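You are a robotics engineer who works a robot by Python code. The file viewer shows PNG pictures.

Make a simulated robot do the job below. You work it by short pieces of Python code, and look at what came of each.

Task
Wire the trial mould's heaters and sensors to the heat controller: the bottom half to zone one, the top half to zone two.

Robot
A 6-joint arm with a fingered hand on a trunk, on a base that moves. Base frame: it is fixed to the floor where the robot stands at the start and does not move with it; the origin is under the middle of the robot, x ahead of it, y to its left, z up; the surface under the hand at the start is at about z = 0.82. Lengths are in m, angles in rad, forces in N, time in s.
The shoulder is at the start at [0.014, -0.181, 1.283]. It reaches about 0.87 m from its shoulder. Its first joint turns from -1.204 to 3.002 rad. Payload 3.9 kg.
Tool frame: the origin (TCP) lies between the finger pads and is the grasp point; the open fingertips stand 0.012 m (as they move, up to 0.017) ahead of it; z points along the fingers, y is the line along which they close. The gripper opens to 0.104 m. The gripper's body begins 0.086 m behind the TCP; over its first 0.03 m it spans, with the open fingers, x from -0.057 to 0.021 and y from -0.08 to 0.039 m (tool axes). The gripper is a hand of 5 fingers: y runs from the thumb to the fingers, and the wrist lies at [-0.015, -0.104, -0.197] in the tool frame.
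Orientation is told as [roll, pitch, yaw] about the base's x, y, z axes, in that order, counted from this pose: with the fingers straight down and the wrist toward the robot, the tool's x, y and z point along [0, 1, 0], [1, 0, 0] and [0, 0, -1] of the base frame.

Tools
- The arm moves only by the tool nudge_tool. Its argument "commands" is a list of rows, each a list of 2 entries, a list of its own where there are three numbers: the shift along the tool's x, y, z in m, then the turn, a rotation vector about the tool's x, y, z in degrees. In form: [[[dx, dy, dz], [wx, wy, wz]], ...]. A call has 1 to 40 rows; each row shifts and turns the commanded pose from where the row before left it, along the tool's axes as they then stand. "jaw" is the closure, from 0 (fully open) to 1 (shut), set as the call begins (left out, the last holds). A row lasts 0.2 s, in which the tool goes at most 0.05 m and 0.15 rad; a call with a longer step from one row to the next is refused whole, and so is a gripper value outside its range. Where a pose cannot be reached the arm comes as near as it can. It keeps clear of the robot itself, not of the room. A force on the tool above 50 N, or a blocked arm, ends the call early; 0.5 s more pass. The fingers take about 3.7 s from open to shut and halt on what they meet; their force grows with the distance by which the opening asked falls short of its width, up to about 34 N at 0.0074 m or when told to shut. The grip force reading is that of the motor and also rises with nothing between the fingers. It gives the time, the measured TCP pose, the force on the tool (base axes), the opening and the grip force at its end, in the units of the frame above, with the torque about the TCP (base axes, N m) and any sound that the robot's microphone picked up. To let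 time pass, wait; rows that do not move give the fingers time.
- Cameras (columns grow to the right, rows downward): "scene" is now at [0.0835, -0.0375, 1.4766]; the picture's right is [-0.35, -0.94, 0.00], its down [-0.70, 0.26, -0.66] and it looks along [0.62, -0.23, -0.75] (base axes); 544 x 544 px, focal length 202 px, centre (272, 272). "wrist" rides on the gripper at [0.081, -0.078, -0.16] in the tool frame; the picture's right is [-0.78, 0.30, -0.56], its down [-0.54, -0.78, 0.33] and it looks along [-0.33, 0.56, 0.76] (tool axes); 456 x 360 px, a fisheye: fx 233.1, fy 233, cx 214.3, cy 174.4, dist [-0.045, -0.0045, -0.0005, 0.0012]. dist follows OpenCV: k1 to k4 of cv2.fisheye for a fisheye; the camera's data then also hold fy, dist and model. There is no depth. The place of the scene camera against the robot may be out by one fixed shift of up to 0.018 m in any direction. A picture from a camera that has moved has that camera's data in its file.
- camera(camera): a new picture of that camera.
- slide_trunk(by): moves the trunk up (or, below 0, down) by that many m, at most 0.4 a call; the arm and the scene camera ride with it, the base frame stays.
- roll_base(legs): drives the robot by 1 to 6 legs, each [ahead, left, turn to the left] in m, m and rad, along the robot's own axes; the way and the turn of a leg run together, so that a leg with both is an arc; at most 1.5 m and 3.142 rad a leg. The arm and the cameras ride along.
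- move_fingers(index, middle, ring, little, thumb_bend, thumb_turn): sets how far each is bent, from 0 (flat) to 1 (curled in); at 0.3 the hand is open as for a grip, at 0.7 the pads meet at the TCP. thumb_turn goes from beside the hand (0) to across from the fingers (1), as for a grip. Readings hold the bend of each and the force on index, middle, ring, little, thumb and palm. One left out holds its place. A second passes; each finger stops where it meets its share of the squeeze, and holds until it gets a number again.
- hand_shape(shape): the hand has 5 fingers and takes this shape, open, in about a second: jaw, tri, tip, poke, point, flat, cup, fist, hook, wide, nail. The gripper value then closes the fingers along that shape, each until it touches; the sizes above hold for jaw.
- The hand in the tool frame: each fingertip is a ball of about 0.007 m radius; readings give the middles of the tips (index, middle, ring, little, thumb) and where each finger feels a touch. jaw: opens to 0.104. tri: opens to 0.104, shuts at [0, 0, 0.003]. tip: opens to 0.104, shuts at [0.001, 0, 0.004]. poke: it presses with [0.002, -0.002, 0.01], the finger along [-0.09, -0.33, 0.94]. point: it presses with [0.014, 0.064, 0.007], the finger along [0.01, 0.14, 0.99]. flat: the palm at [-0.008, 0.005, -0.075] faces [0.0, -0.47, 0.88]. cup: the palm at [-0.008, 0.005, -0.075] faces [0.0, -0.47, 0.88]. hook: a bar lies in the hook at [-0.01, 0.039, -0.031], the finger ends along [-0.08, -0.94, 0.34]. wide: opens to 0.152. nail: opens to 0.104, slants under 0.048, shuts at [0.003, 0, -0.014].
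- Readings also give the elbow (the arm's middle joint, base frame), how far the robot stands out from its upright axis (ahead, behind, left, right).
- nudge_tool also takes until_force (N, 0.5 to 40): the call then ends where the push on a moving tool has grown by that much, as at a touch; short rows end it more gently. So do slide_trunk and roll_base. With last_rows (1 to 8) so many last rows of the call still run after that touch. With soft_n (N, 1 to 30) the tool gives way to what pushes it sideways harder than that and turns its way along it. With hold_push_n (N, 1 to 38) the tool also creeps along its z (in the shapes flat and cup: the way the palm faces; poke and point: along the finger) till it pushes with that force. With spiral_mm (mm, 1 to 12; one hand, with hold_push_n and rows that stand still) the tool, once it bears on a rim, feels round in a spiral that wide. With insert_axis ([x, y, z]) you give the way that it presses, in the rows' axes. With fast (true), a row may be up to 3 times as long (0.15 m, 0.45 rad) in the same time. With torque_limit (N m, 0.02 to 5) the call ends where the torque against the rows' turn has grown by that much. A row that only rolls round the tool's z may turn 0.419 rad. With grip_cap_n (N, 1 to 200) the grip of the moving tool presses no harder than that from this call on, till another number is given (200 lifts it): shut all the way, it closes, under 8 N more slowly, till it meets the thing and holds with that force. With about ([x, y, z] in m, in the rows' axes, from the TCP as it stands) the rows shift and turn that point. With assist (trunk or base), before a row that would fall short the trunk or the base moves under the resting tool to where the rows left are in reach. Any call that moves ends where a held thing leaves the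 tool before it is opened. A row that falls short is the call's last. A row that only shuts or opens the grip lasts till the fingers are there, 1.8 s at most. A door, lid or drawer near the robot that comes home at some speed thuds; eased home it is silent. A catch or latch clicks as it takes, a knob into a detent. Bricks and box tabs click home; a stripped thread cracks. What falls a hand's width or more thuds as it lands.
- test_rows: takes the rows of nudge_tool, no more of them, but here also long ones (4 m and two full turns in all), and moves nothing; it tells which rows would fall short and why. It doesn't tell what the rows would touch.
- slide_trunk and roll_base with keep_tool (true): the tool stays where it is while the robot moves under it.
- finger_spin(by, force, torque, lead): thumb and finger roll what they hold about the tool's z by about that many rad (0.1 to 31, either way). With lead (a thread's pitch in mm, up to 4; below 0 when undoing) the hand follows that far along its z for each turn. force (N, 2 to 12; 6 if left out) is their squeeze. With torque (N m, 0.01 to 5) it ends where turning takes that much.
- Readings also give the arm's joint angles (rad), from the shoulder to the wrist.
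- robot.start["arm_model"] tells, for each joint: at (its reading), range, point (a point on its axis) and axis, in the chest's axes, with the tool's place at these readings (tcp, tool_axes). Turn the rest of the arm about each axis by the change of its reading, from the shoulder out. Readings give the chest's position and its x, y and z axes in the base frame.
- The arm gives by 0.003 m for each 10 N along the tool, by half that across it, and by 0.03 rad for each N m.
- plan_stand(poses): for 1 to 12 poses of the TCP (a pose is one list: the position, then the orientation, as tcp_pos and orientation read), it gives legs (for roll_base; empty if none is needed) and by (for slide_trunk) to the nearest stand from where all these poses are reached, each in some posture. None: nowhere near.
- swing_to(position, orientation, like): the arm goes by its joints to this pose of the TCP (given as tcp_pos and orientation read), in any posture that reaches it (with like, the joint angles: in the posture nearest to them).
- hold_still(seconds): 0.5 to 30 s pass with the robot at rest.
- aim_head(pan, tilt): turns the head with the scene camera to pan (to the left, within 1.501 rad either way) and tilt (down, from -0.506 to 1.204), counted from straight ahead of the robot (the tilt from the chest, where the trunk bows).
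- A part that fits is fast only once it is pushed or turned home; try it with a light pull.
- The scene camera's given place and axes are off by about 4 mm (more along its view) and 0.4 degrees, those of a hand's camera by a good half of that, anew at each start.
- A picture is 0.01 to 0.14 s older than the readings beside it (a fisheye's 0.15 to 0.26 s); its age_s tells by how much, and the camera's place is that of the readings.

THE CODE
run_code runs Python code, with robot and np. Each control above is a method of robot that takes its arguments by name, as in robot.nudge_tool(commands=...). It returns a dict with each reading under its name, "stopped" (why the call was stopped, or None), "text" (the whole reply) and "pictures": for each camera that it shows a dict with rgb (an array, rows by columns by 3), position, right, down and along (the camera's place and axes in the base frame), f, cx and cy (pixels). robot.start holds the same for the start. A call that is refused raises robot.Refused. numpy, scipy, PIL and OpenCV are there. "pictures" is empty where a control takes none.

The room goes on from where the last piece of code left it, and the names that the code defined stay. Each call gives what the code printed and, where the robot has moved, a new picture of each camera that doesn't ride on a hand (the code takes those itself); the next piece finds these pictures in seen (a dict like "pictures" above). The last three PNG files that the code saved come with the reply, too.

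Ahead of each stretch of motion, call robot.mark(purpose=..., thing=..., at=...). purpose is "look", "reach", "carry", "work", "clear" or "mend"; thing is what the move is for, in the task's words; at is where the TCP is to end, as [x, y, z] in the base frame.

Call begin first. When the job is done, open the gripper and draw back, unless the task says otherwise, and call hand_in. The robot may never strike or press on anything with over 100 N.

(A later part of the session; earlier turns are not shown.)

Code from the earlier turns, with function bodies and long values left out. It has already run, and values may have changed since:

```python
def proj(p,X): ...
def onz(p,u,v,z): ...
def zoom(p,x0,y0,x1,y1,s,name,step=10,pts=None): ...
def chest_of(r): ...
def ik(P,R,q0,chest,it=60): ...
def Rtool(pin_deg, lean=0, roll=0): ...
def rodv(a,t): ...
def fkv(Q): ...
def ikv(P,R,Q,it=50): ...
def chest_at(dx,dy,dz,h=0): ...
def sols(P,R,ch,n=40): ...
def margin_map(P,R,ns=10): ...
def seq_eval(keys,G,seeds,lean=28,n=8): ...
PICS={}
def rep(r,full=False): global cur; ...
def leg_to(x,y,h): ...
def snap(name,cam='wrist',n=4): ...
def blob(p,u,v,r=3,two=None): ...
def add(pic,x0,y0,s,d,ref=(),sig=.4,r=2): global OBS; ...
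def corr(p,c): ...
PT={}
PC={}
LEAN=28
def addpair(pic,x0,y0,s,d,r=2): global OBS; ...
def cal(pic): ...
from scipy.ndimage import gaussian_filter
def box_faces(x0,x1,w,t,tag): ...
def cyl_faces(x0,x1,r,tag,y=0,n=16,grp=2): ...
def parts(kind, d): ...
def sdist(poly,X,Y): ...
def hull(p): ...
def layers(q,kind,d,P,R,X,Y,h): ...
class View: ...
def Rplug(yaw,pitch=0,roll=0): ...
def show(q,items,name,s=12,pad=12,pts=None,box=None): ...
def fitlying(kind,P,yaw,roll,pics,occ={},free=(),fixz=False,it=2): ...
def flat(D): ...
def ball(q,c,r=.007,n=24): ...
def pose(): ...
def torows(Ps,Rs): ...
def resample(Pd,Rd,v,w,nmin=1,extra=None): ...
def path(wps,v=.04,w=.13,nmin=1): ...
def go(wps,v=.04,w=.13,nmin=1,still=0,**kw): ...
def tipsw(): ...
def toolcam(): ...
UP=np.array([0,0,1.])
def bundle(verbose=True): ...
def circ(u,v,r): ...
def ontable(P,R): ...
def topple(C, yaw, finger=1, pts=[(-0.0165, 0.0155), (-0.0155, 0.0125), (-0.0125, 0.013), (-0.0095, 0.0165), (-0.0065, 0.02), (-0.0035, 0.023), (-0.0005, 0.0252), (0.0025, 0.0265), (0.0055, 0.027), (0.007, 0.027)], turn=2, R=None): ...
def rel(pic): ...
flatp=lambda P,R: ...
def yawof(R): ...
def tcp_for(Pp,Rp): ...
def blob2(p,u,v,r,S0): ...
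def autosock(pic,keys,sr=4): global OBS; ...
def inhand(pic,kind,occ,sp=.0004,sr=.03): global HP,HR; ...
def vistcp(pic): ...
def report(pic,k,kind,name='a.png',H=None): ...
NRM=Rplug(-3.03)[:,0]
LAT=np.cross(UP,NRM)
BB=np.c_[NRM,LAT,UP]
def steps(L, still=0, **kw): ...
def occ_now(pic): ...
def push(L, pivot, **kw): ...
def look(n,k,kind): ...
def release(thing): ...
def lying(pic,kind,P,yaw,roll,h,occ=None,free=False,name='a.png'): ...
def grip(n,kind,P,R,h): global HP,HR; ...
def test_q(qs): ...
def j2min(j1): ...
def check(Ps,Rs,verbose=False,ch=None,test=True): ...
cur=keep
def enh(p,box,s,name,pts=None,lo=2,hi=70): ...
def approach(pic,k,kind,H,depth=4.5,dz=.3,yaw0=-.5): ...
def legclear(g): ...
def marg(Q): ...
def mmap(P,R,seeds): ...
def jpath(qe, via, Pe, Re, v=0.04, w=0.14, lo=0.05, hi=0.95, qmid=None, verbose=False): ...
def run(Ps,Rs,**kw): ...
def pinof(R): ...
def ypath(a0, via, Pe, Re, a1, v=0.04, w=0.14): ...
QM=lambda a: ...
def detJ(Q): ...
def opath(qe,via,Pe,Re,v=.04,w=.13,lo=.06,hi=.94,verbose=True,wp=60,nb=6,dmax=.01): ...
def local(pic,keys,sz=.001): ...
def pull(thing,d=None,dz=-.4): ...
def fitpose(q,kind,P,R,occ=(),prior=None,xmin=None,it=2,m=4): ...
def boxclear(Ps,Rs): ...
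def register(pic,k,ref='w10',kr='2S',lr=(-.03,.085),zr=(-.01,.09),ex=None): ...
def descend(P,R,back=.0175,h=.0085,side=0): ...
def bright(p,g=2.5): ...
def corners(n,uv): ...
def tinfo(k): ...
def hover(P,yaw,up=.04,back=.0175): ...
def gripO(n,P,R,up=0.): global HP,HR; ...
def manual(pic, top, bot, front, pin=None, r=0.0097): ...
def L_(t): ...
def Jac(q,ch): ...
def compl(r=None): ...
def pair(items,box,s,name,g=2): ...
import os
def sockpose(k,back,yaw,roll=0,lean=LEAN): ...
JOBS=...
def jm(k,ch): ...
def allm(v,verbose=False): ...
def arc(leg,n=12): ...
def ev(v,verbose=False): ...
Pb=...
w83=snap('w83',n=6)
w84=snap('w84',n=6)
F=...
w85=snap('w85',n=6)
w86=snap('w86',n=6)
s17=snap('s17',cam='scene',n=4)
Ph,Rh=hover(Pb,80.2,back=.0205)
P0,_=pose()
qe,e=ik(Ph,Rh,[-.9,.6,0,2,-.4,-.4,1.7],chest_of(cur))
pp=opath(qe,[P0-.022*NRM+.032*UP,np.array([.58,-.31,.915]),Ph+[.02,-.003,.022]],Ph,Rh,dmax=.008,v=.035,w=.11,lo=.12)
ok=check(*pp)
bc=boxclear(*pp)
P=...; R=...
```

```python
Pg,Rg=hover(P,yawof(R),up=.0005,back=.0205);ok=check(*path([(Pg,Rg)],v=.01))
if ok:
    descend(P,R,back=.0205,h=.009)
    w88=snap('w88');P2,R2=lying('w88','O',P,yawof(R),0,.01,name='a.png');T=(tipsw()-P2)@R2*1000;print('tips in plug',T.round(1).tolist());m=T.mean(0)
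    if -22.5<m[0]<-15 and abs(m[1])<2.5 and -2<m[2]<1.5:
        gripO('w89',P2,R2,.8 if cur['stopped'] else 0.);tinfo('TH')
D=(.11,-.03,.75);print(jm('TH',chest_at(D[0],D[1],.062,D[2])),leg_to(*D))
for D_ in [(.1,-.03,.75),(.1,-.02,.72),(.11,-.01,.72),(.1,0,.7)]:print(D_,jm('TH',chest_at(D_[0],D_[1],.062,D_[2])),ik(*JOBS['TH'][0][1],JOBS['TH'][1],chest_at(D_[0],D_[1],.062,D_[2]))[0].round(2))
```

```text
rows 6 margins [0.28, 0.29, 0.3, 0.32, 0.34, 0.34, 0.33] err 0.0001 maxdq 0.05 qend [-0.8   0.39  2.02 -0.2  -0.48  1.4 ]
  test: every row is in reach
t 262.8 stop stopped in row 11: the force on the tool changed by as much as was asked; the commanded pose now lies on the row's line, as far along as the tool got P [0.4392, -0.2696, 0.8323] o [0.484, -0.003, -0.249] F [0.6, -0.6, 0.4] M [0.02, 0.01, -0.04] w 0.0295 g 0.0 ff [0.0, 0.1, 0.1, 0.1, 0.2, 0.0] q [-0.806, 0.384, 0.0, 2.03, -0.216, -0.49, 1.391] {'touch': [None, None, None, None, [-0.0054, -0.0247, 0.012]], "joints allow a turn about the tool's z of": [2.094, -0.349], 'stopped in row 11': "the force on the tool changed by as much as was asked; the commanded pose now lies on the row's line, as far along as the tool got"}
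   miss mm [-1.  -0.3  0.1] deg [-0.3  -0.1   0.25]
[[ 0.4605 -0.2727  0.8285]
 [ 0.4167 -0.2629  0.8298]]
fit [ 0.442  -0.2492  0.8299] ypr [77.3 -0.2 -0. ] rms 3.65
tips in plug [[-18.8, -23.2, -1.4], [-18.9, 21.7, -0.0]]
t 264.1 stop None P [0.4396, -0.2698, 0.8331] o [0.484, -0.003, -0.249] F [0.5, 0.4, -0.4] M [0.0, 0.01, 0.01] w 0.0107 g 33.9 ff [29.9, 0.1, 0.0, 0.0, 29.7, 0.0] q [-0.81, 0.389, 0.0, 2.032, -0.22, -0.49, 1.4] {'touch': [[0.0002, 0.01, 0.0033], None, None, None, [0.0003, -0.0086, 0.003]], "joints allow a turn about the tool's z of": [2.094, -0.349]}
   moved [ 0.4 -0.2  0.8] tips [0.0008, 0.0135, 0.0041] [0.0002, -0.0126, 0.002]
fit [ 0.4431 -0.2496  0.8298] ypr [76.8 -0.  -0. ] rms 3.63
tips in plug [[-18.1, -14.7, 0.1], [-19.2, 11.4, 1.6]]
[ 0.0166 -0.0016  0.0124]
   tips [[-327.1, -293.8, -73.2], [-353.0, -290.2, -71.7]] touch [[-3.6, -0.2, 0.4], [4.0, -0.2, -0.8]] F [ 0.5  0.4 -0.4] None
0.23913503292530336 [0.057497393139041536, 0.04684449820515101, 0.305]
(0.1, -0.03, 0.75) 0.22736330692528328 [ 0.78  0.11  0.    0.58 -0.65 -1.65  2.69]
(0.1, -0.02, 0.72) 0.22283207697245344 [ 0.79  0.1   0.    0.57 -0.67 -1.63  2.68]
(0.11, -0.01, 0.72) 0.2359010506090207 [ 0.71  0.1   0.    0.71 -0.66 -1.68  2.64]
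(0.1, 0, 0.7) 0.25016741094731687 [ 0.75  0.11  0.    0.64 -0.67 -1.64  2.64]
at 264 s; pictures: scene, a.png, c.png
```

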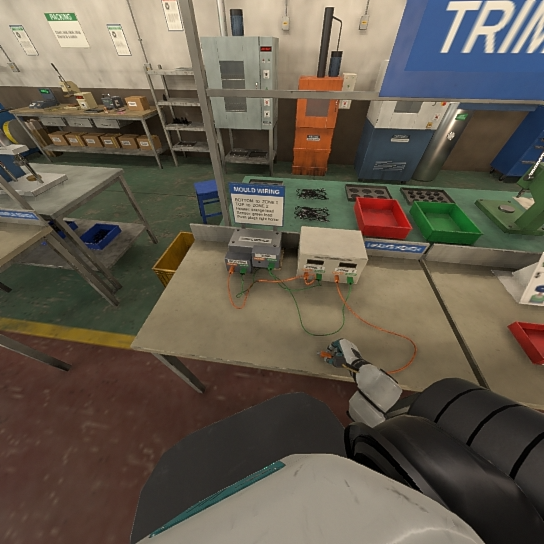

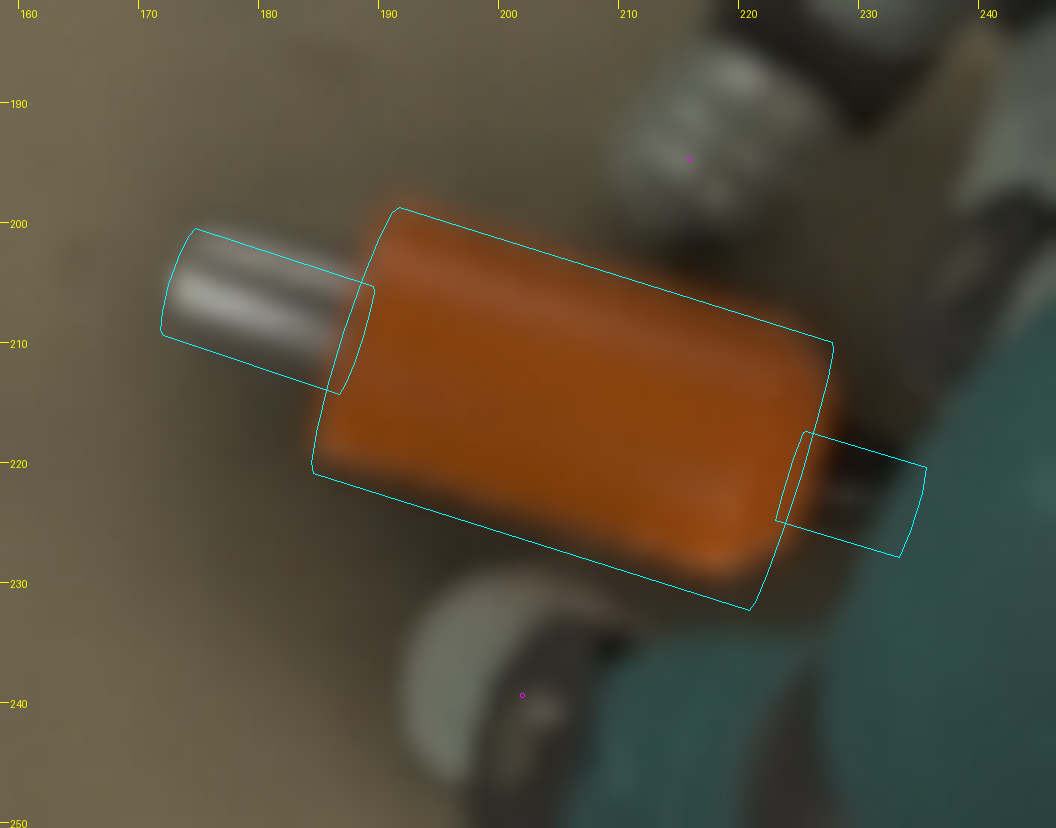

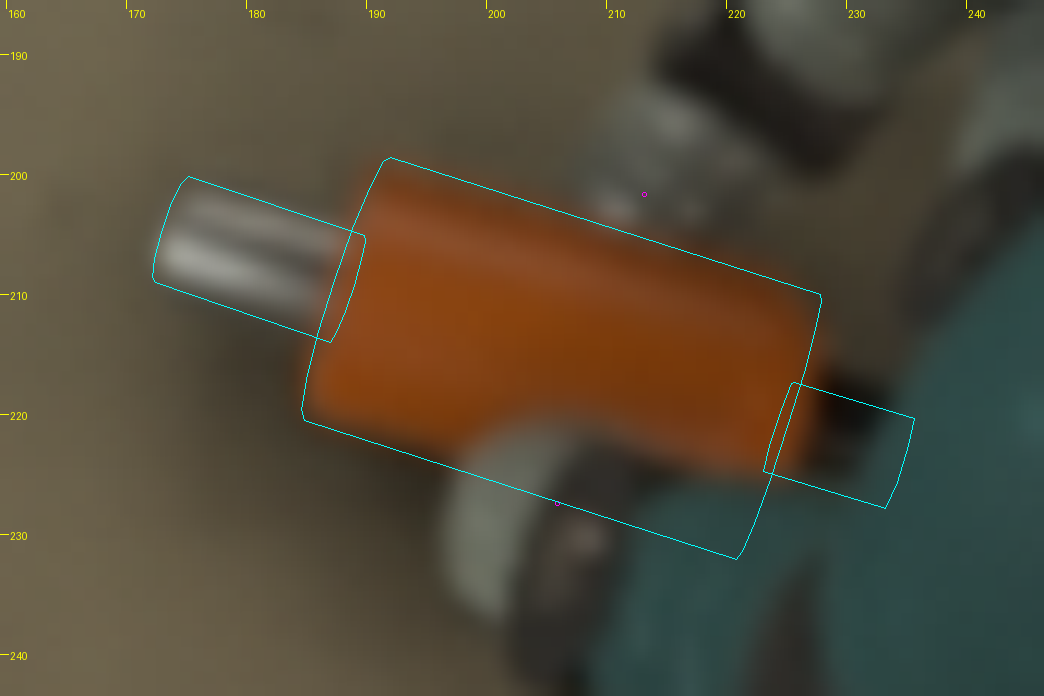

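```python
D=(.103,.02,.72);print(jm('TH',chest_at(D[0],D[1],.062,D[2])),[round(legclear(np.array([x,y,0,h])),3) for x,y,h in arc(leg_to(*D),4)])
Pt,Rt=tcp_for(PT['TH']-.04*NRM,Rplug(-3))
P0,R0_=pose();pp=path([(P0+[.004,0,.03],Rtool(73,LEAN)),(np.array([.50,-.272,.905]),Rtool(48,LEAN))],v=.025,w=.1);ok=check(*pp)
if ok:
    robot.mark(purpose='carry',thing='orange heater plug to the TOP half heater socket',at=(Pt+.04*NRM).tolist())
    if run(*pp):
        rep(robot.roll_base(legs=[leg_to(*D)]));print(cur['robot x, y, heading'],jm('TH',chest_of(cur)))
        qe,e=ik(Pt,Rt,[.5,.1,0,.9,-.6,-1.6,2.5],chest_of(cur));print(qe,e,marg(qe));P0,_=pose()
        pp=opath(qe,[(P0+Pt)/2+[0,.012,.012],Pt-.035*NRM+.004*UP-.003*LAT],Pt,Rt,dmax=.008,v=.03,w=.1);ok=check(*pp);bc=boxclear(*pp)
        s19=snap('s19',cam='scene',n=4);zoom(s19,260,220,540,440,4,'c.png')
```

```text
0.28382642379721046 [np.float64(0.242), np.float64(0.233), np.float64(0.226), np.float64(0.216), np.float64(0.201)]
rows 8 margins [0.33, 0.34, 0.32, 0.33, 0.33, 0.31, 0.3, 0.26, 0.25] err 0.0002 maxdq 0.11 qend [-0.59  0.26  2.19 -0.39 -1.04  1.66]
  test: every row is in reach
t 266.2 stop None P [0.4985, -0.2732, 0.9048] o [0.496, -0.001, -0.732] F [0.1, 0.5, -0.5] M [0.0, 0.0, 0.02] w 0.0113 g 34.1 ff [29.5, 0.0, 0.1, 0.0, 29.4, 0.0] q [-0.606, 0.253, 0.0, 2.201, -0.401, -1.038, 1.662] {'touch': [[0.0003, 0.0097, 0.0042], None, None, None, [0.0002, -0.0094, 0.0033]], "joints allow a turn about the tool's z of": [1.222, -0.698]}
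   miss mm [-1.5 -1.2 -0.2] deg [ 0.27 -0.32  0.06]
t 268.0 stop None P [0.5477, -0.0306, 0.9066] o [0.492, 0.0, -0.456] F [0.4, 0.3, 0.1] M [-0.04, -0.01, 0.04] w 0.0113 g 33.5 ff [29.7, 0.0, 0.1, 0.1, 29.3, 0.0] q [-0.6, 0.246, 0.0, 2.204, -0.401, -1.045, 1.651] {'touch': [[-0.0005, 0.0099, 0.004], None, None, None, [0.0, -0.0079, 0.0032]]}
[0.1013, 0.0231, 0.719] 0.2926928358739612
[ 0.4024  0.1225  0.      1.1865 -0.6655 -1.7231  2.4098] 1.7712540123431563e-06 [0.284]
det ends [-0.0105 -0.042 ] min 0.0105 margin 0.15 dev 0.0013
0 [ 0.548 -0.031  0.907] pin 64 0 roll 0 zmin 0.896 xmax 0.576
1 [ 0.558 -0.026  0.909] pin 63 0 roll 0 zmin 0.899 xmax 0.586
2 [ 0.578 -0.019  0.912] pin 59 0 roll 0 zmin 0.902 xmax 0.604
3 [ 0.597 -0.011  0.916] pin 54 1 roll 1 zmin 0.905 xmax 0.62
6 [0.64  0.    0.918] pin 38 1 roll 3 zmin 0.907 xmax 0.66
9 [0.676 0.004 0.914] pin 22 1 roll 4 zmin 0.902 xmax 0.69
12 [0.706 0.007 0.91 ] pin 6 -1 roll 2 zmin 0.899 xmax 0.715
13 [0.717 0.007 0.908] pin 1 0 roll 1 zmin 0.897 xmax 0.723
14 [0.727 0.008 0.908] pin -2 0 roll 0 zmin 0.897 xmax 0.734
15 [0.735 0.008 0.906] pin -4 0 roll 0 zmin 0.896 xmax 0.743
rows 15 margins [0.27, 0.27, 0.25, 0.22, 0.19, 0.17, 0.16, 0.15, 0.15, 0.15, 0.17, 0.19, 0.22, 0.25, 0.27, 0.28] err 0.0001 maxdq 0.11 qend [ 0.4   0.12  1.19 -0.67 -1.72  2.41]
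  test: every row is in reach
box clearance mm [207, 197, 179, 163, 151, 139, 128, 119, 109, 99, 90, 82, 75, 66, 58, 50]
at 268 s; pictures: scene, c.png
```

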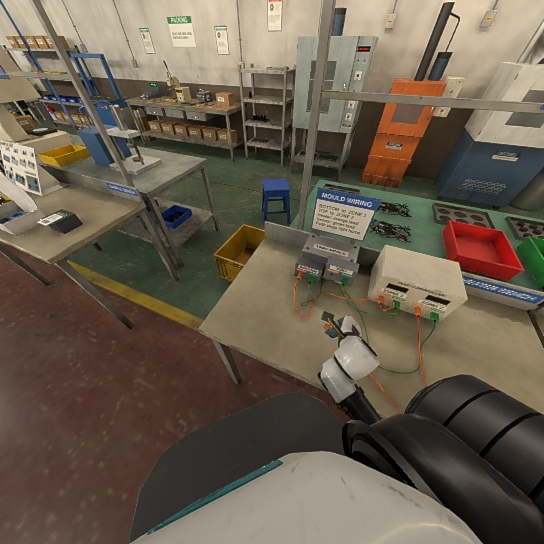

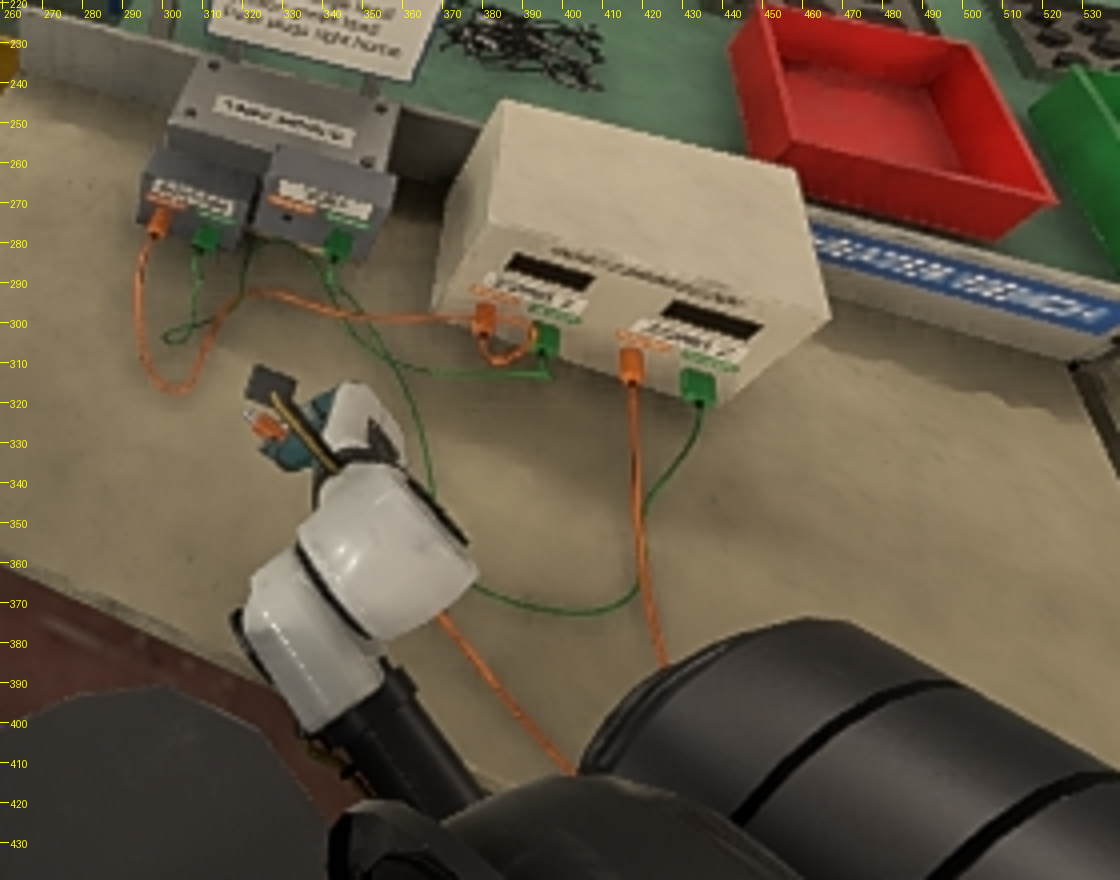

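```python
run(*pp)
w90=snap('w90',n=12);zoom(w90,0,0,456,360,2,'c.png',step=20)
autosock('w90',['TH'],sr=7);local('w90',['TH']);report('w90','TH','O','b.png');print(compl().round(2))
zoom(bright(w90,2.),140,178,240,240,12,'a.png',step=5)
```

```text
t 271.4 stop None P [0.7356, 0.008, 0.9035] o [0.484, 0.0, -1.639] F [0.1, 0.2, 0.2] M [0.03, -0.02, 0.0] w 0.0112 g 33.5 ff [29.6, 0.0, 0.0, 0.0, 29.1, 0.0] q [0.401, 0.112, 0.0, 1.194, -0.677, -1.726, 2.412] {'touch': [[0.0002, 0.0101, 0.0037], None, None, None, [-0.0001, -0.0091, 0.0035]], "joints allow a turn about the tool's z of": [0.698, -5.236]}
   miss mm [ 0.5  0.5 -2.9] deg [ 0.15 -0.05  0.14]
TH [ 3.4 -1.4]; 
local shift mm [ 2.3  2.4 -0. ] res [ 0.  0. -0.]
vis-read [2.5 1.8 2.2] tip-socket (in,left,up) mm [-23.6   2.4  -0.7] face [-37.1   2.4  -0.7] ypr [-0.  -0.   0.1]
[[ 0.42  0.09  0.2 ]
 [ 0.09  0.49 -0.15]
 [ 0.2  -0.15  0.34]]
at 272 s; pictures: scene, c.png, b.png, a.png
```

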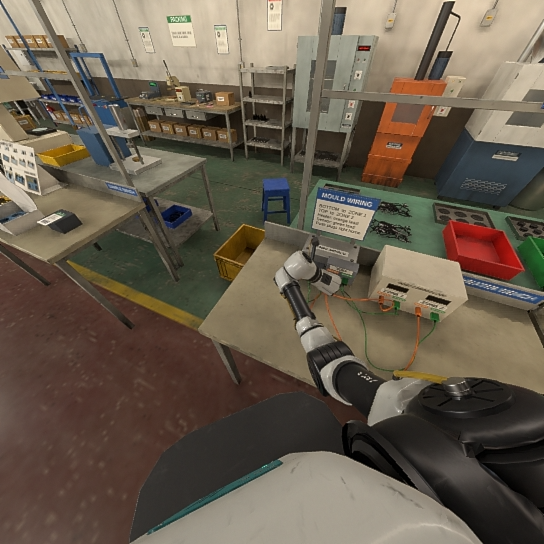

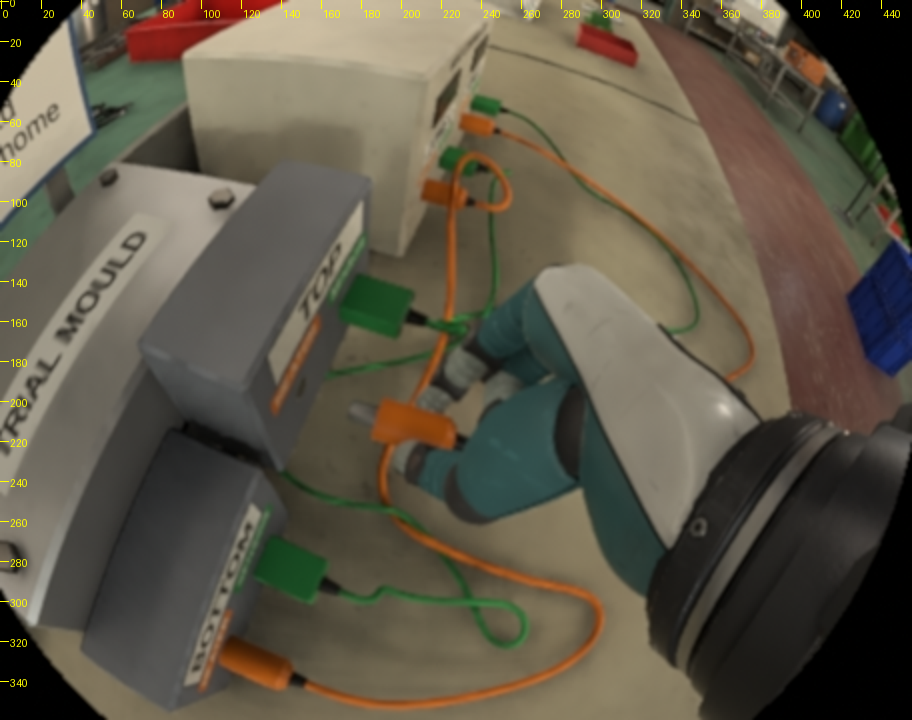

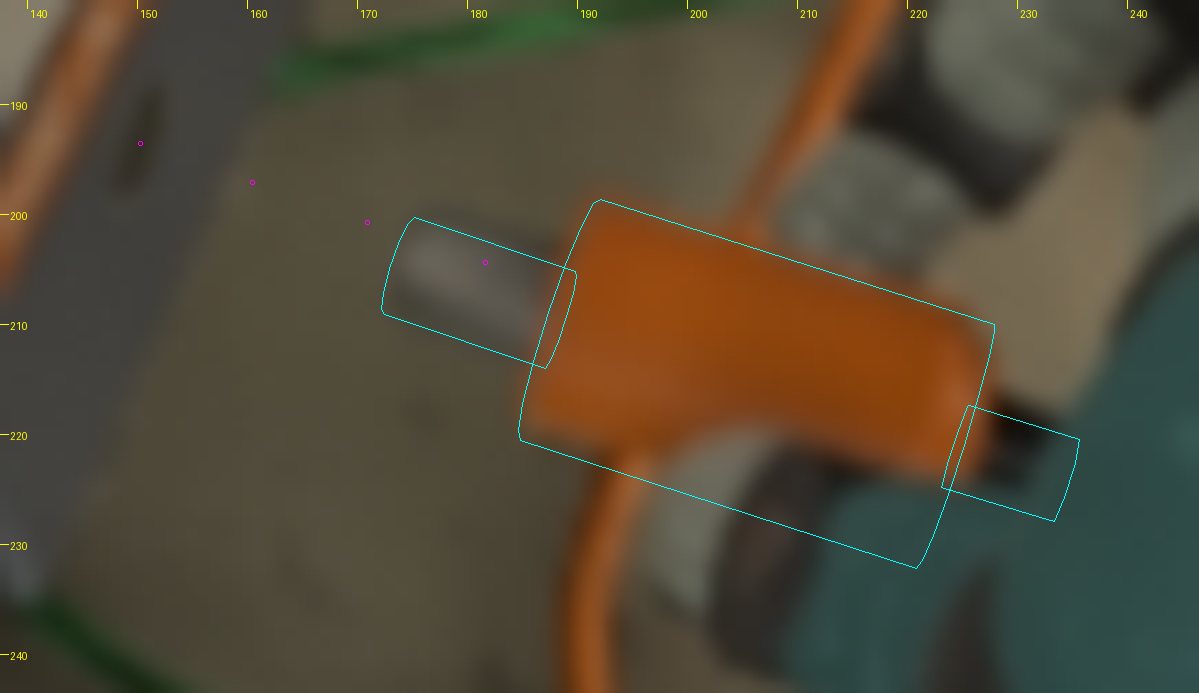

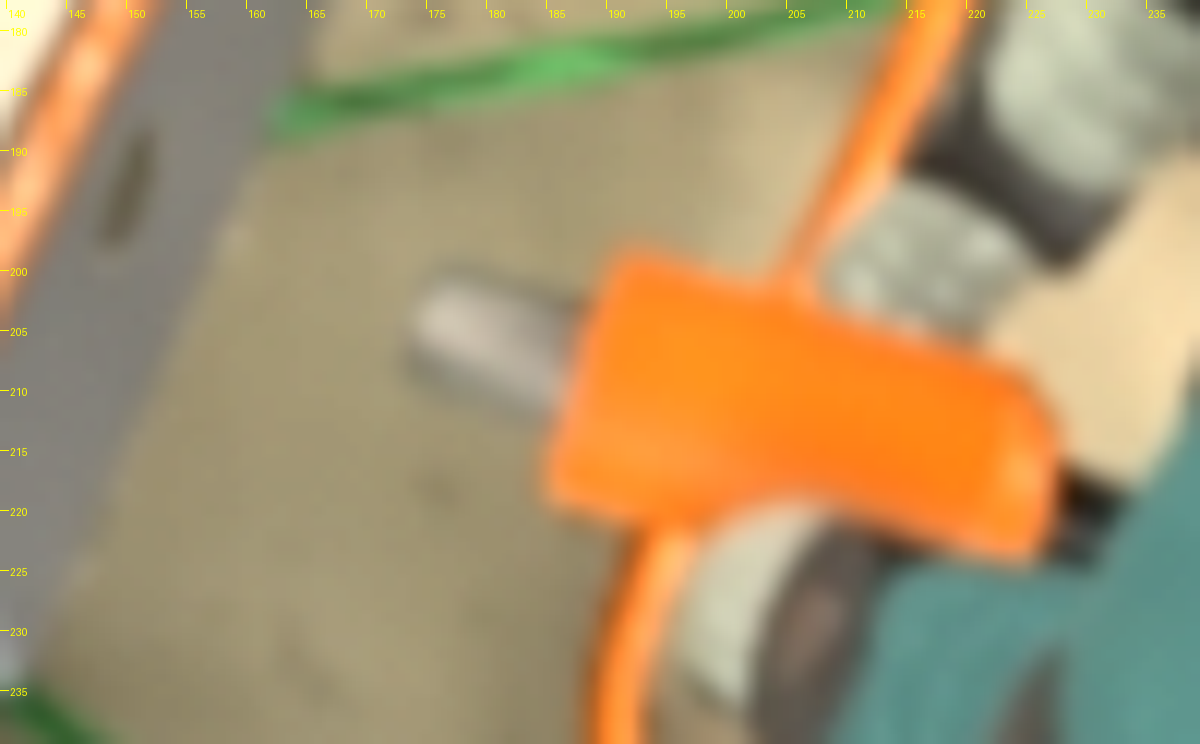

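```python
H=manual('w90',[(192,197.6),(200,200.4),(212,204.3),(223,207.6)],[(186,219.8),(190,221.2)],[(191,197.2),(184.3,219)],[(176.5,204.8),(185,207.8),(229.5,220.6)])
H=(H[0]+H[1]@np.array([-.0005,0,0]),H[1]);report('w90','TH','O','a.png',H)
zoom(bright(w90,2.),85,250,175,355,10,'c.png')
robot.mark(purpose='work',thing='push the heater plug home in the TOP half heater socket',at=(pose()[0]+.041*NRM).tolist())
approach('w90','TH','O',H,dz=.4,yaw0=-1.);tinfo('TH')
w91=snap('w91',n=10);zoom(bright(w91,2.2),150,170,250,250,11,'b.png')
```

```text
slip [ 1.  -0.8] 1.3 res [-0.4 -0.1  0.1  0.2  0.2  0.3 -0.1  0.1 -0.2 -0.   0. ]
vis-read [2.5 1.8 2.2] tip-socket (in,left,up) mm [-23.1   1.9  -0.7] face [-36.6   1.6  -0.7] ypr [ 1.2 -0.   0.1]
t 273.5 stop None P [0.7605, 0.0057, 0.9068] o [0.477, -0.001, -1.682] F [-3.6, 0.1, 0.5] M [0.0, 0.0, 0.01] w 0.0112 g 33.7 ff [29.5, 0.1, 0.0, 0.1, 29.1, 0.0] q [0.492, 0.14, 0.0, 1.049, -0.649, -1.703, 2.452] {'touch': [[0.0005, 0.0104, 0.0043], None, None, None, [0.0005, -0.0095, 0.003]], "joints allow a turn about the tool's z of": [0.698, -5.236]}
   planned [27.6 -0.5  1.1] moved [25.  -1.   3.3]
   tips [[-33.2, -15.3, 0.5], [-32.3, 10.7, 1.9]] touch [[0.0, 3.1, -0.3], [-0.3, -3.0, -0.6]] F [-3.6 -0.1  0.5] None
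at 273 s; pictures: scene, a.png, c.png, b.png
```

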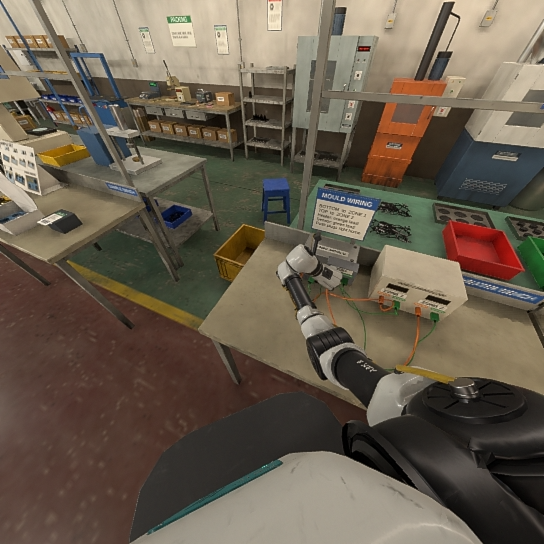

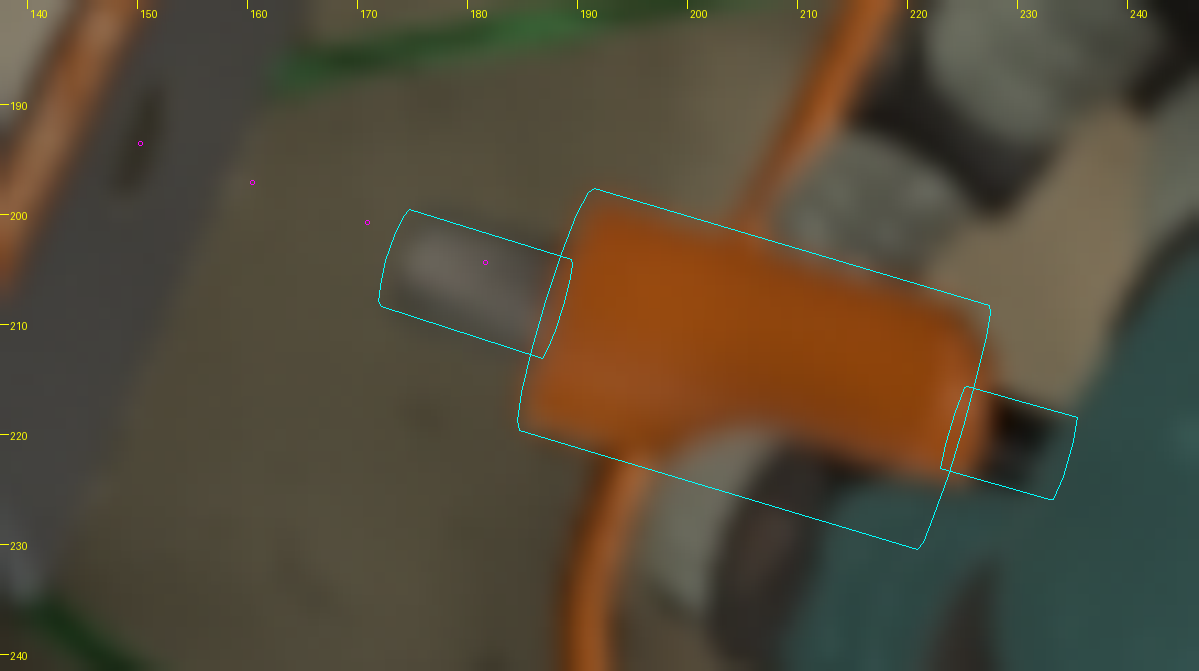

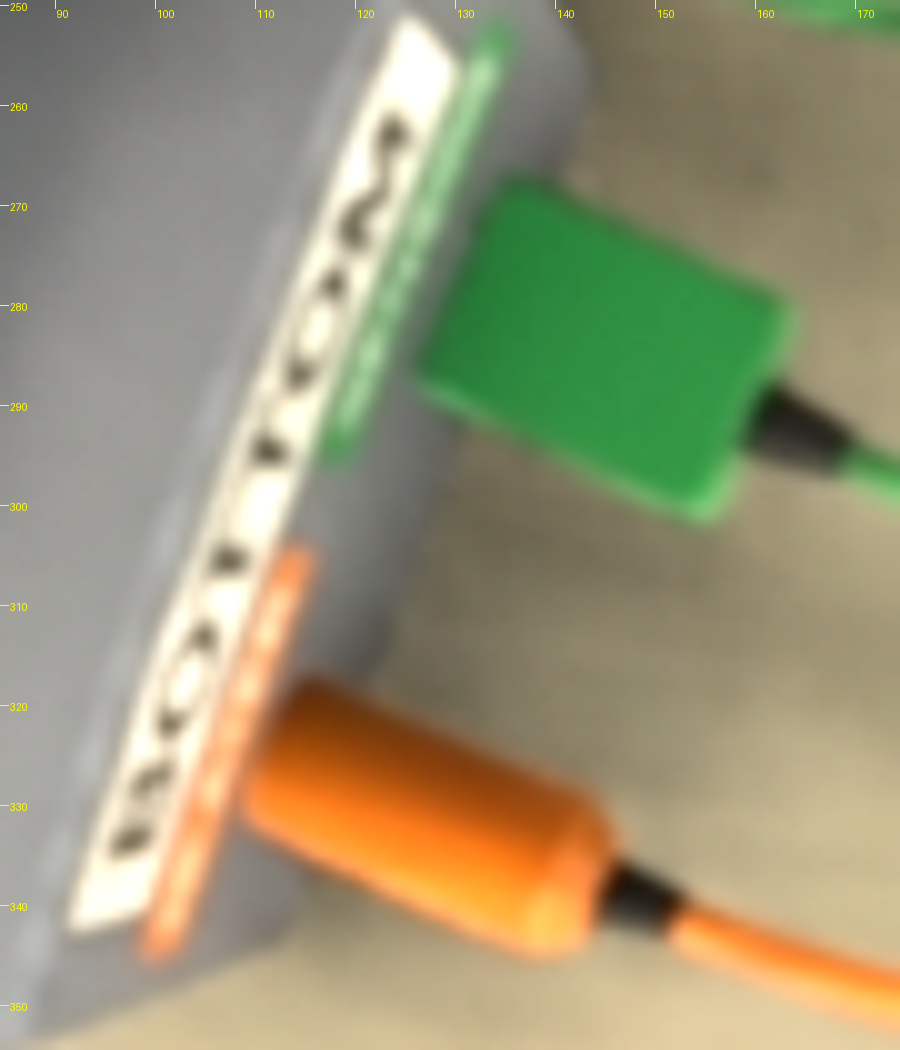

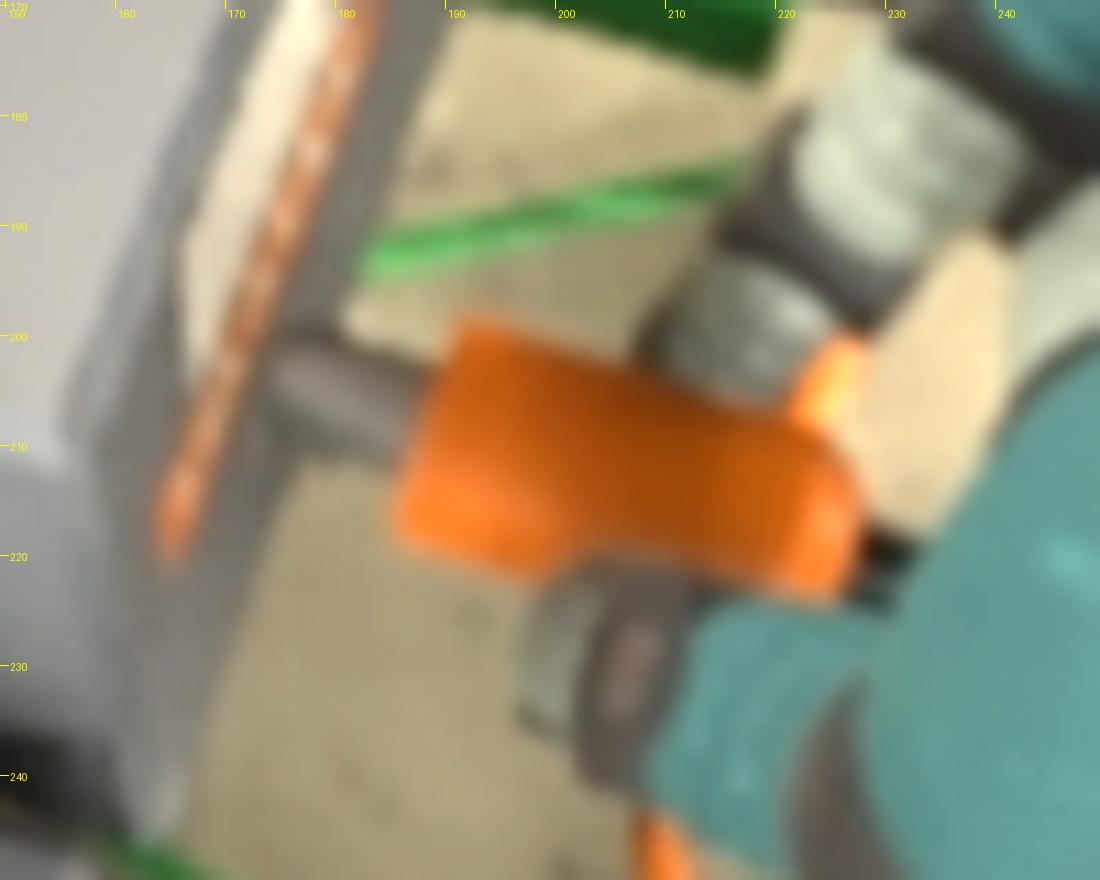

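```python
w91=snap('w91',n=20);PC['w91']=PC['w90'].copy()
# carry the label's end from the stand-off picture to place the hole in this one
def blobend(p,box):
    a=p['rgb'].astype(float);o=gaussian_filter(a[...,0]-a[...,2],.7);x0,y0,x1,y1=box;s=o[y0:y1,x0:x1];pr=s.max(1);th=(pr[:4].mean()+pr[-2:].mean())/2;i=np.where(pr>th)[0][-1];return x0+s[i].argmax(),y0+i+(pr[i]-th)/(pr[i]-pr[i+1])
e0=blobend(w90,(131,197,142,213));e1=blobend(w91,(160,211,170,227));print(e0,e1)
X0=onz(cal('w90'),*e0,PT['TH'][2]+.0169);X1=onz(cal('w91'),*e1,PT['TH'][2]+.0169);print((X0-PT['TH'])@BB*1000,(X1-X0)@BB*1000)
ring=np.array([PT['TH']+X1-X0+.005*(np.cos(t)*LAT+np.sin(t)*UP) for t in np.linspace(0,6.28,17)]);print(proj(cal('w91'),PT['TH']+X1-X0))
enh(w91,(160,190,195,225),28,'a.png',pts=proj(cal('w91'),ring),lo=1,hi=75)
report('w91','TH','O','b.png',H)
```

```text
(np.int64(137), np.float64(206.67578015792958)) (np.int64(165), np.float64(220.26090996283452))
[-0.0305 22.4986 16.9   ] [-0.7457  2.4894  0.    ]
[[174.3755 204.5902]]
vis-read [ 1.2  3.8 -1.8] tip-socket (in,left,up) mm [ 0.5  1.5 -1.5] face [-13.    1.7  -1.5] ypr [-1.   0.3  0.1]
at 273 s; pictures: a.png, b.png
```

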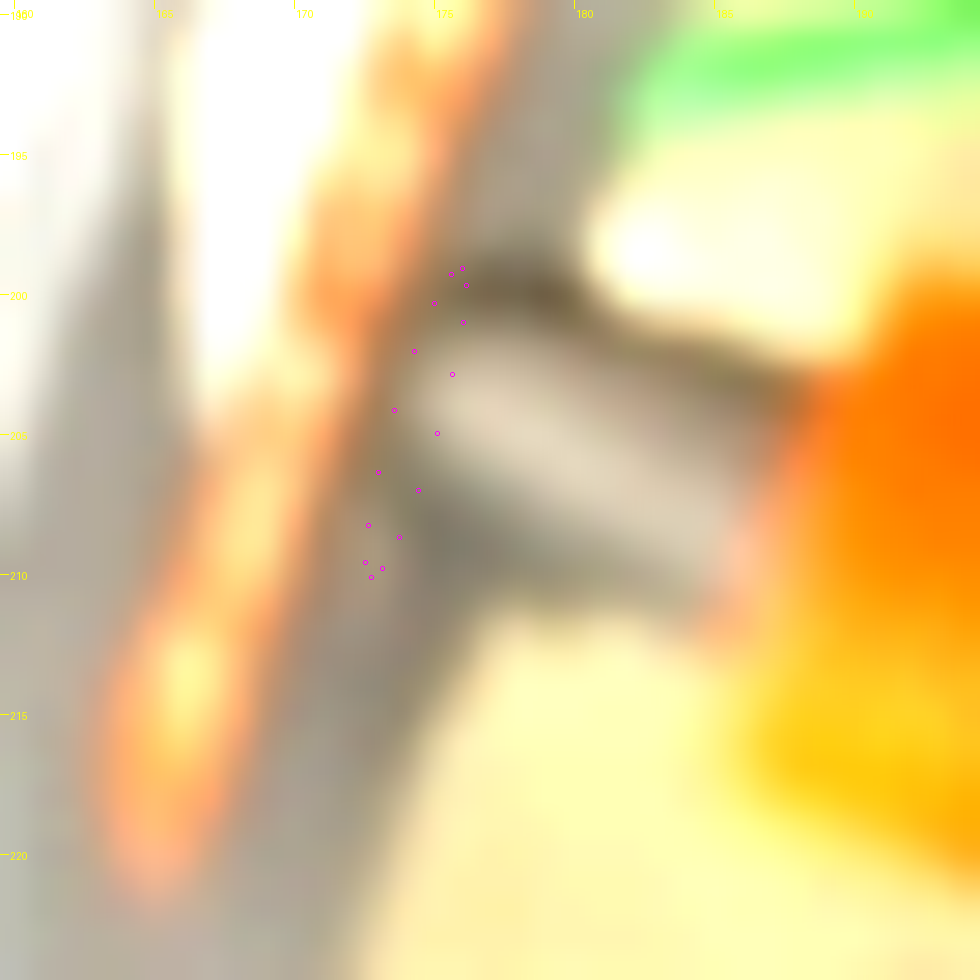

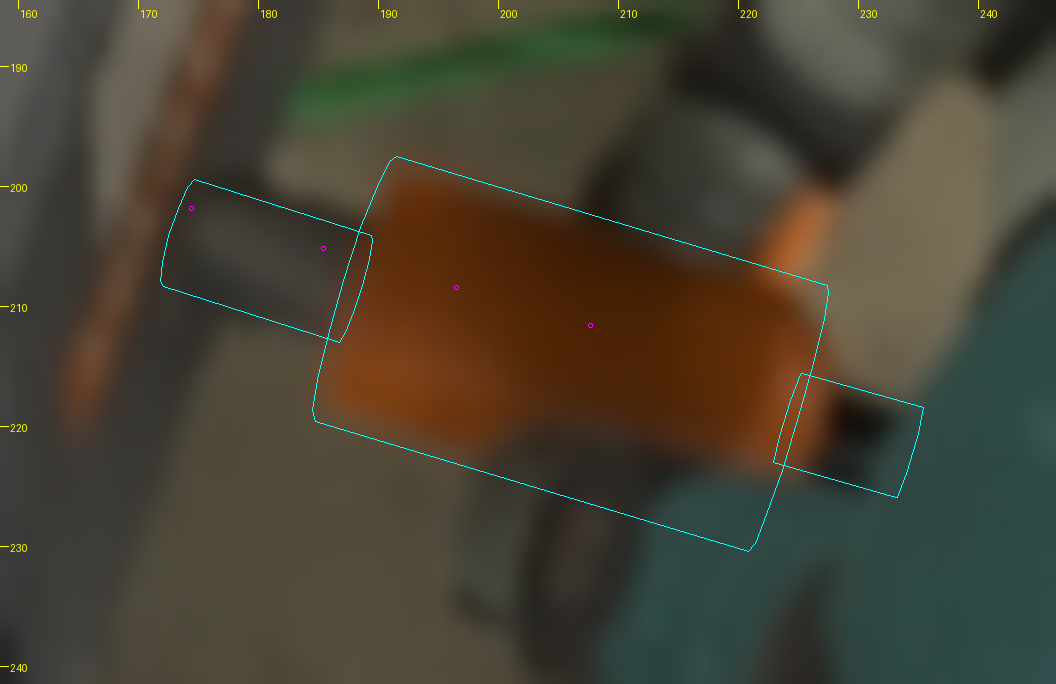

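```python
steps([(-1.6,.2,.3),(-.4,.4,.5),(1.2,.2,.3),(1.6,0,0)],until_force=3.5);tinfo('TH')
w92=snap('w92',n=8);pair([w91,w92],(160,188,200,225),15,'a.png',2.4);os.remove('tmp.png')
```

```text
t 275.1 stop stopped in row 4: the force on the tool changed by as much as was asked; the commanded pose now lies on the row's line, as far along as the tool got P [0.7605, 0.0062, 0.9071] o [0.48, -0.001, -1.68] F [-2.2, -0.2, 0.1] M [0.03, 0.03, 0.0] w 0.0113 g 33.6 ff [29.1, 0.0, 0.1, 0.0, 28.4, 0.1] q [0.492, 0.138, 0.0, 1.054, -0.651, -1.705, 2.452] {'touch': [[0.0002, 0.0099, 0.0037], None, None, None, [0.0005, -0.0088, 0.0027]], "joints allow a turn about the tool's z of": [0.698, -5.236], 'stopped in row 4': "the force on the tool changed by as much as was asked; the commanded pose now lies on the row's line, as far along as the tool got"}
   moved [-0.   0.5  0.3] tips [-0.0008, 0.0138, 0.0036] [0.0009, -0.0125, 0.0025]
   tips [[-34.8, -15.0, 0.5], [-32.4, 11.2, 2.2]] touch [[1.2, 3.8, 0.4], [-0.5, -3.7, -0.4]] F [-2.2 -0.3  0.1] None
at 275 s; pictures: scene, a.png
```

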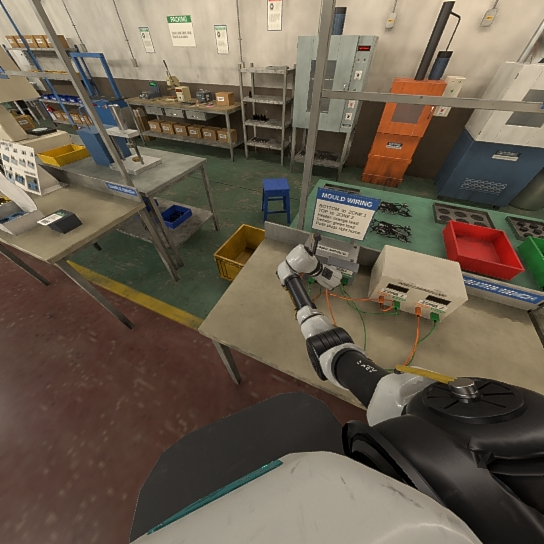

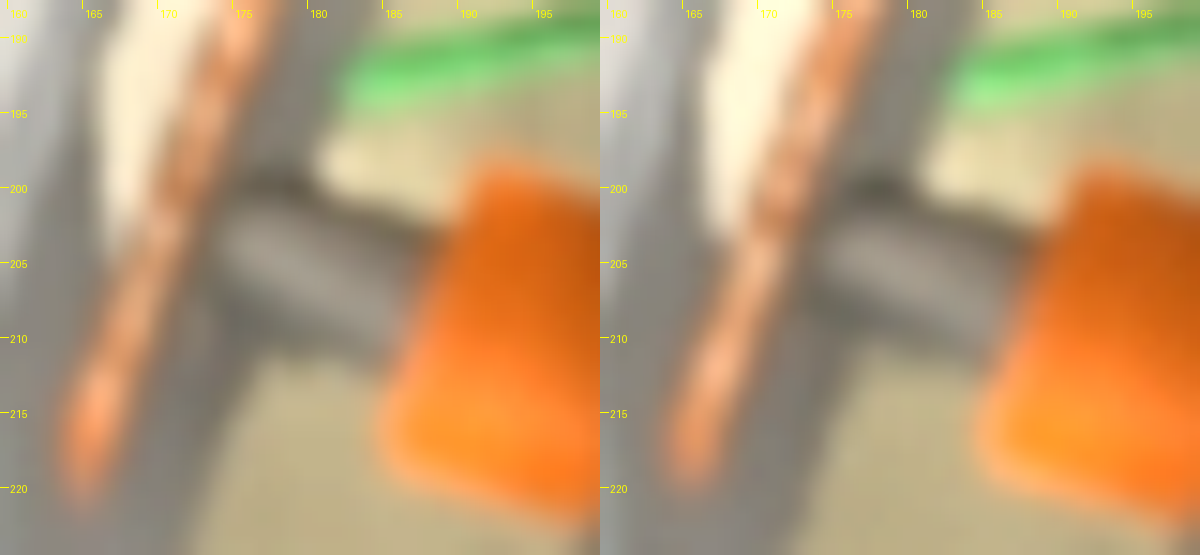

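```python
PC['w92']=PC['w90'].copy();report('w92','TH','O','b.png',H)
def seated(pic,k):
    kind='G' if k[1]=='S' else 'O';q=cal(pic)
    pr=lambda P,R:np.r_[(P[2]-PT[k][2])/.00005,(R[2]-BB[2])/.003]
    P,R=fitpose(q,kind,PT[k],BB,[[(205,200),(215,178),(238,150),(275,125),(300,260),(190,260)]],pr,it=3);C=P-.015*R[:,0];d=C-q['position']
    print(pic,k,'off',((P-PT[k])@BB*1000).round(1),'mid',((C-PT[k])@LAT*1000).round(1),'tan',round(d@LAT/-d[2],2));return kind,P,R
for n in ('w90','w92'):
    it=[seated(n,k) for k in ('TS','BS','BH')]
    show(cal(n),it,'a.png' if n=='w90' else 'c.png',s=5)
for n,k in (('w47','BH'),('w65','1H'),('w81','2H'),('w80','2H'),('w90','TH'),('w91','TH'),('w92','TH')):
    sv=PC.pop(n,None);print(n,'camera-based TCP height over socket',((vistcp(n)[0][2]-PT[k][2])*1000).round(1),'read',((PICS[n]['P'][2]-PT[k][2])*1000).round(1))
    if sv is not None: PC[n]=sv
```

```text
vis-read [ 1.1  3.8 -1.8] tip-socket (in,left,up) mm [ 0.4  2.  -1.2] face [-13.1   2.2  -1.1] ypr [-1.   0.2  0.1]
fit [ 0.7922 -0.0505  0.9031] ypr [-3.9  0.1 -0.1] rms 6.02
w90 TS off [-0.3  0.1  0. ] mid 0.3 tan -0.76
fit [0.7985 0.0793 0.8511] ypr [-5.   0.1 -0. ] rms 5.89
w90 BS off [-0.5  1.9  0. ] mid 2.4 tan -0.04
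fit [0.8021 0.1344 0.8512] ypr [-2.3 -0.   0.1] rms 7.59
w90 BH off [0.  0.8 0. ] mid 0.7 tan 0.19
fit [ 0.7924 -0.0471  0.9031] ypr [-4.1  0.2 -0.2] rms 4.32
w92 TS off [-0.3  3.5  0. ] mid 3.7 tan -0.75
fit [0.7981 0.0809 0.8512] ypr [-5.6  0.1 -0.1] rms 4.81
w92 BS off [-1.   3.5  0. ] mid 4.1 tan -0.04
fit [0.802  0.1364 0.8511] ypr [0.5 0.6 0.1] rms 6.53
w92 BH off [-0.2  2.8 -0. ] mid 1.9 tan 0.19
w47 camera-based TCP height over socket 3.3 read 3.4
w65 camera-based TCP height over socket 4.0 read 3.9
w81 camera-based TCP height over socket 5.6 read 4.8
w80 camera-based TCP height over socket 3.7 read 4.2
w90 camera-based TCP height over socket 2.6 read 0.4
w91 camera-based TCP height over socket 2.0 read 3.7
w92 camera-based TCP height over socket 2.3 read 4.0
at 275 s; pictures: b.png, a.png, c.png
```

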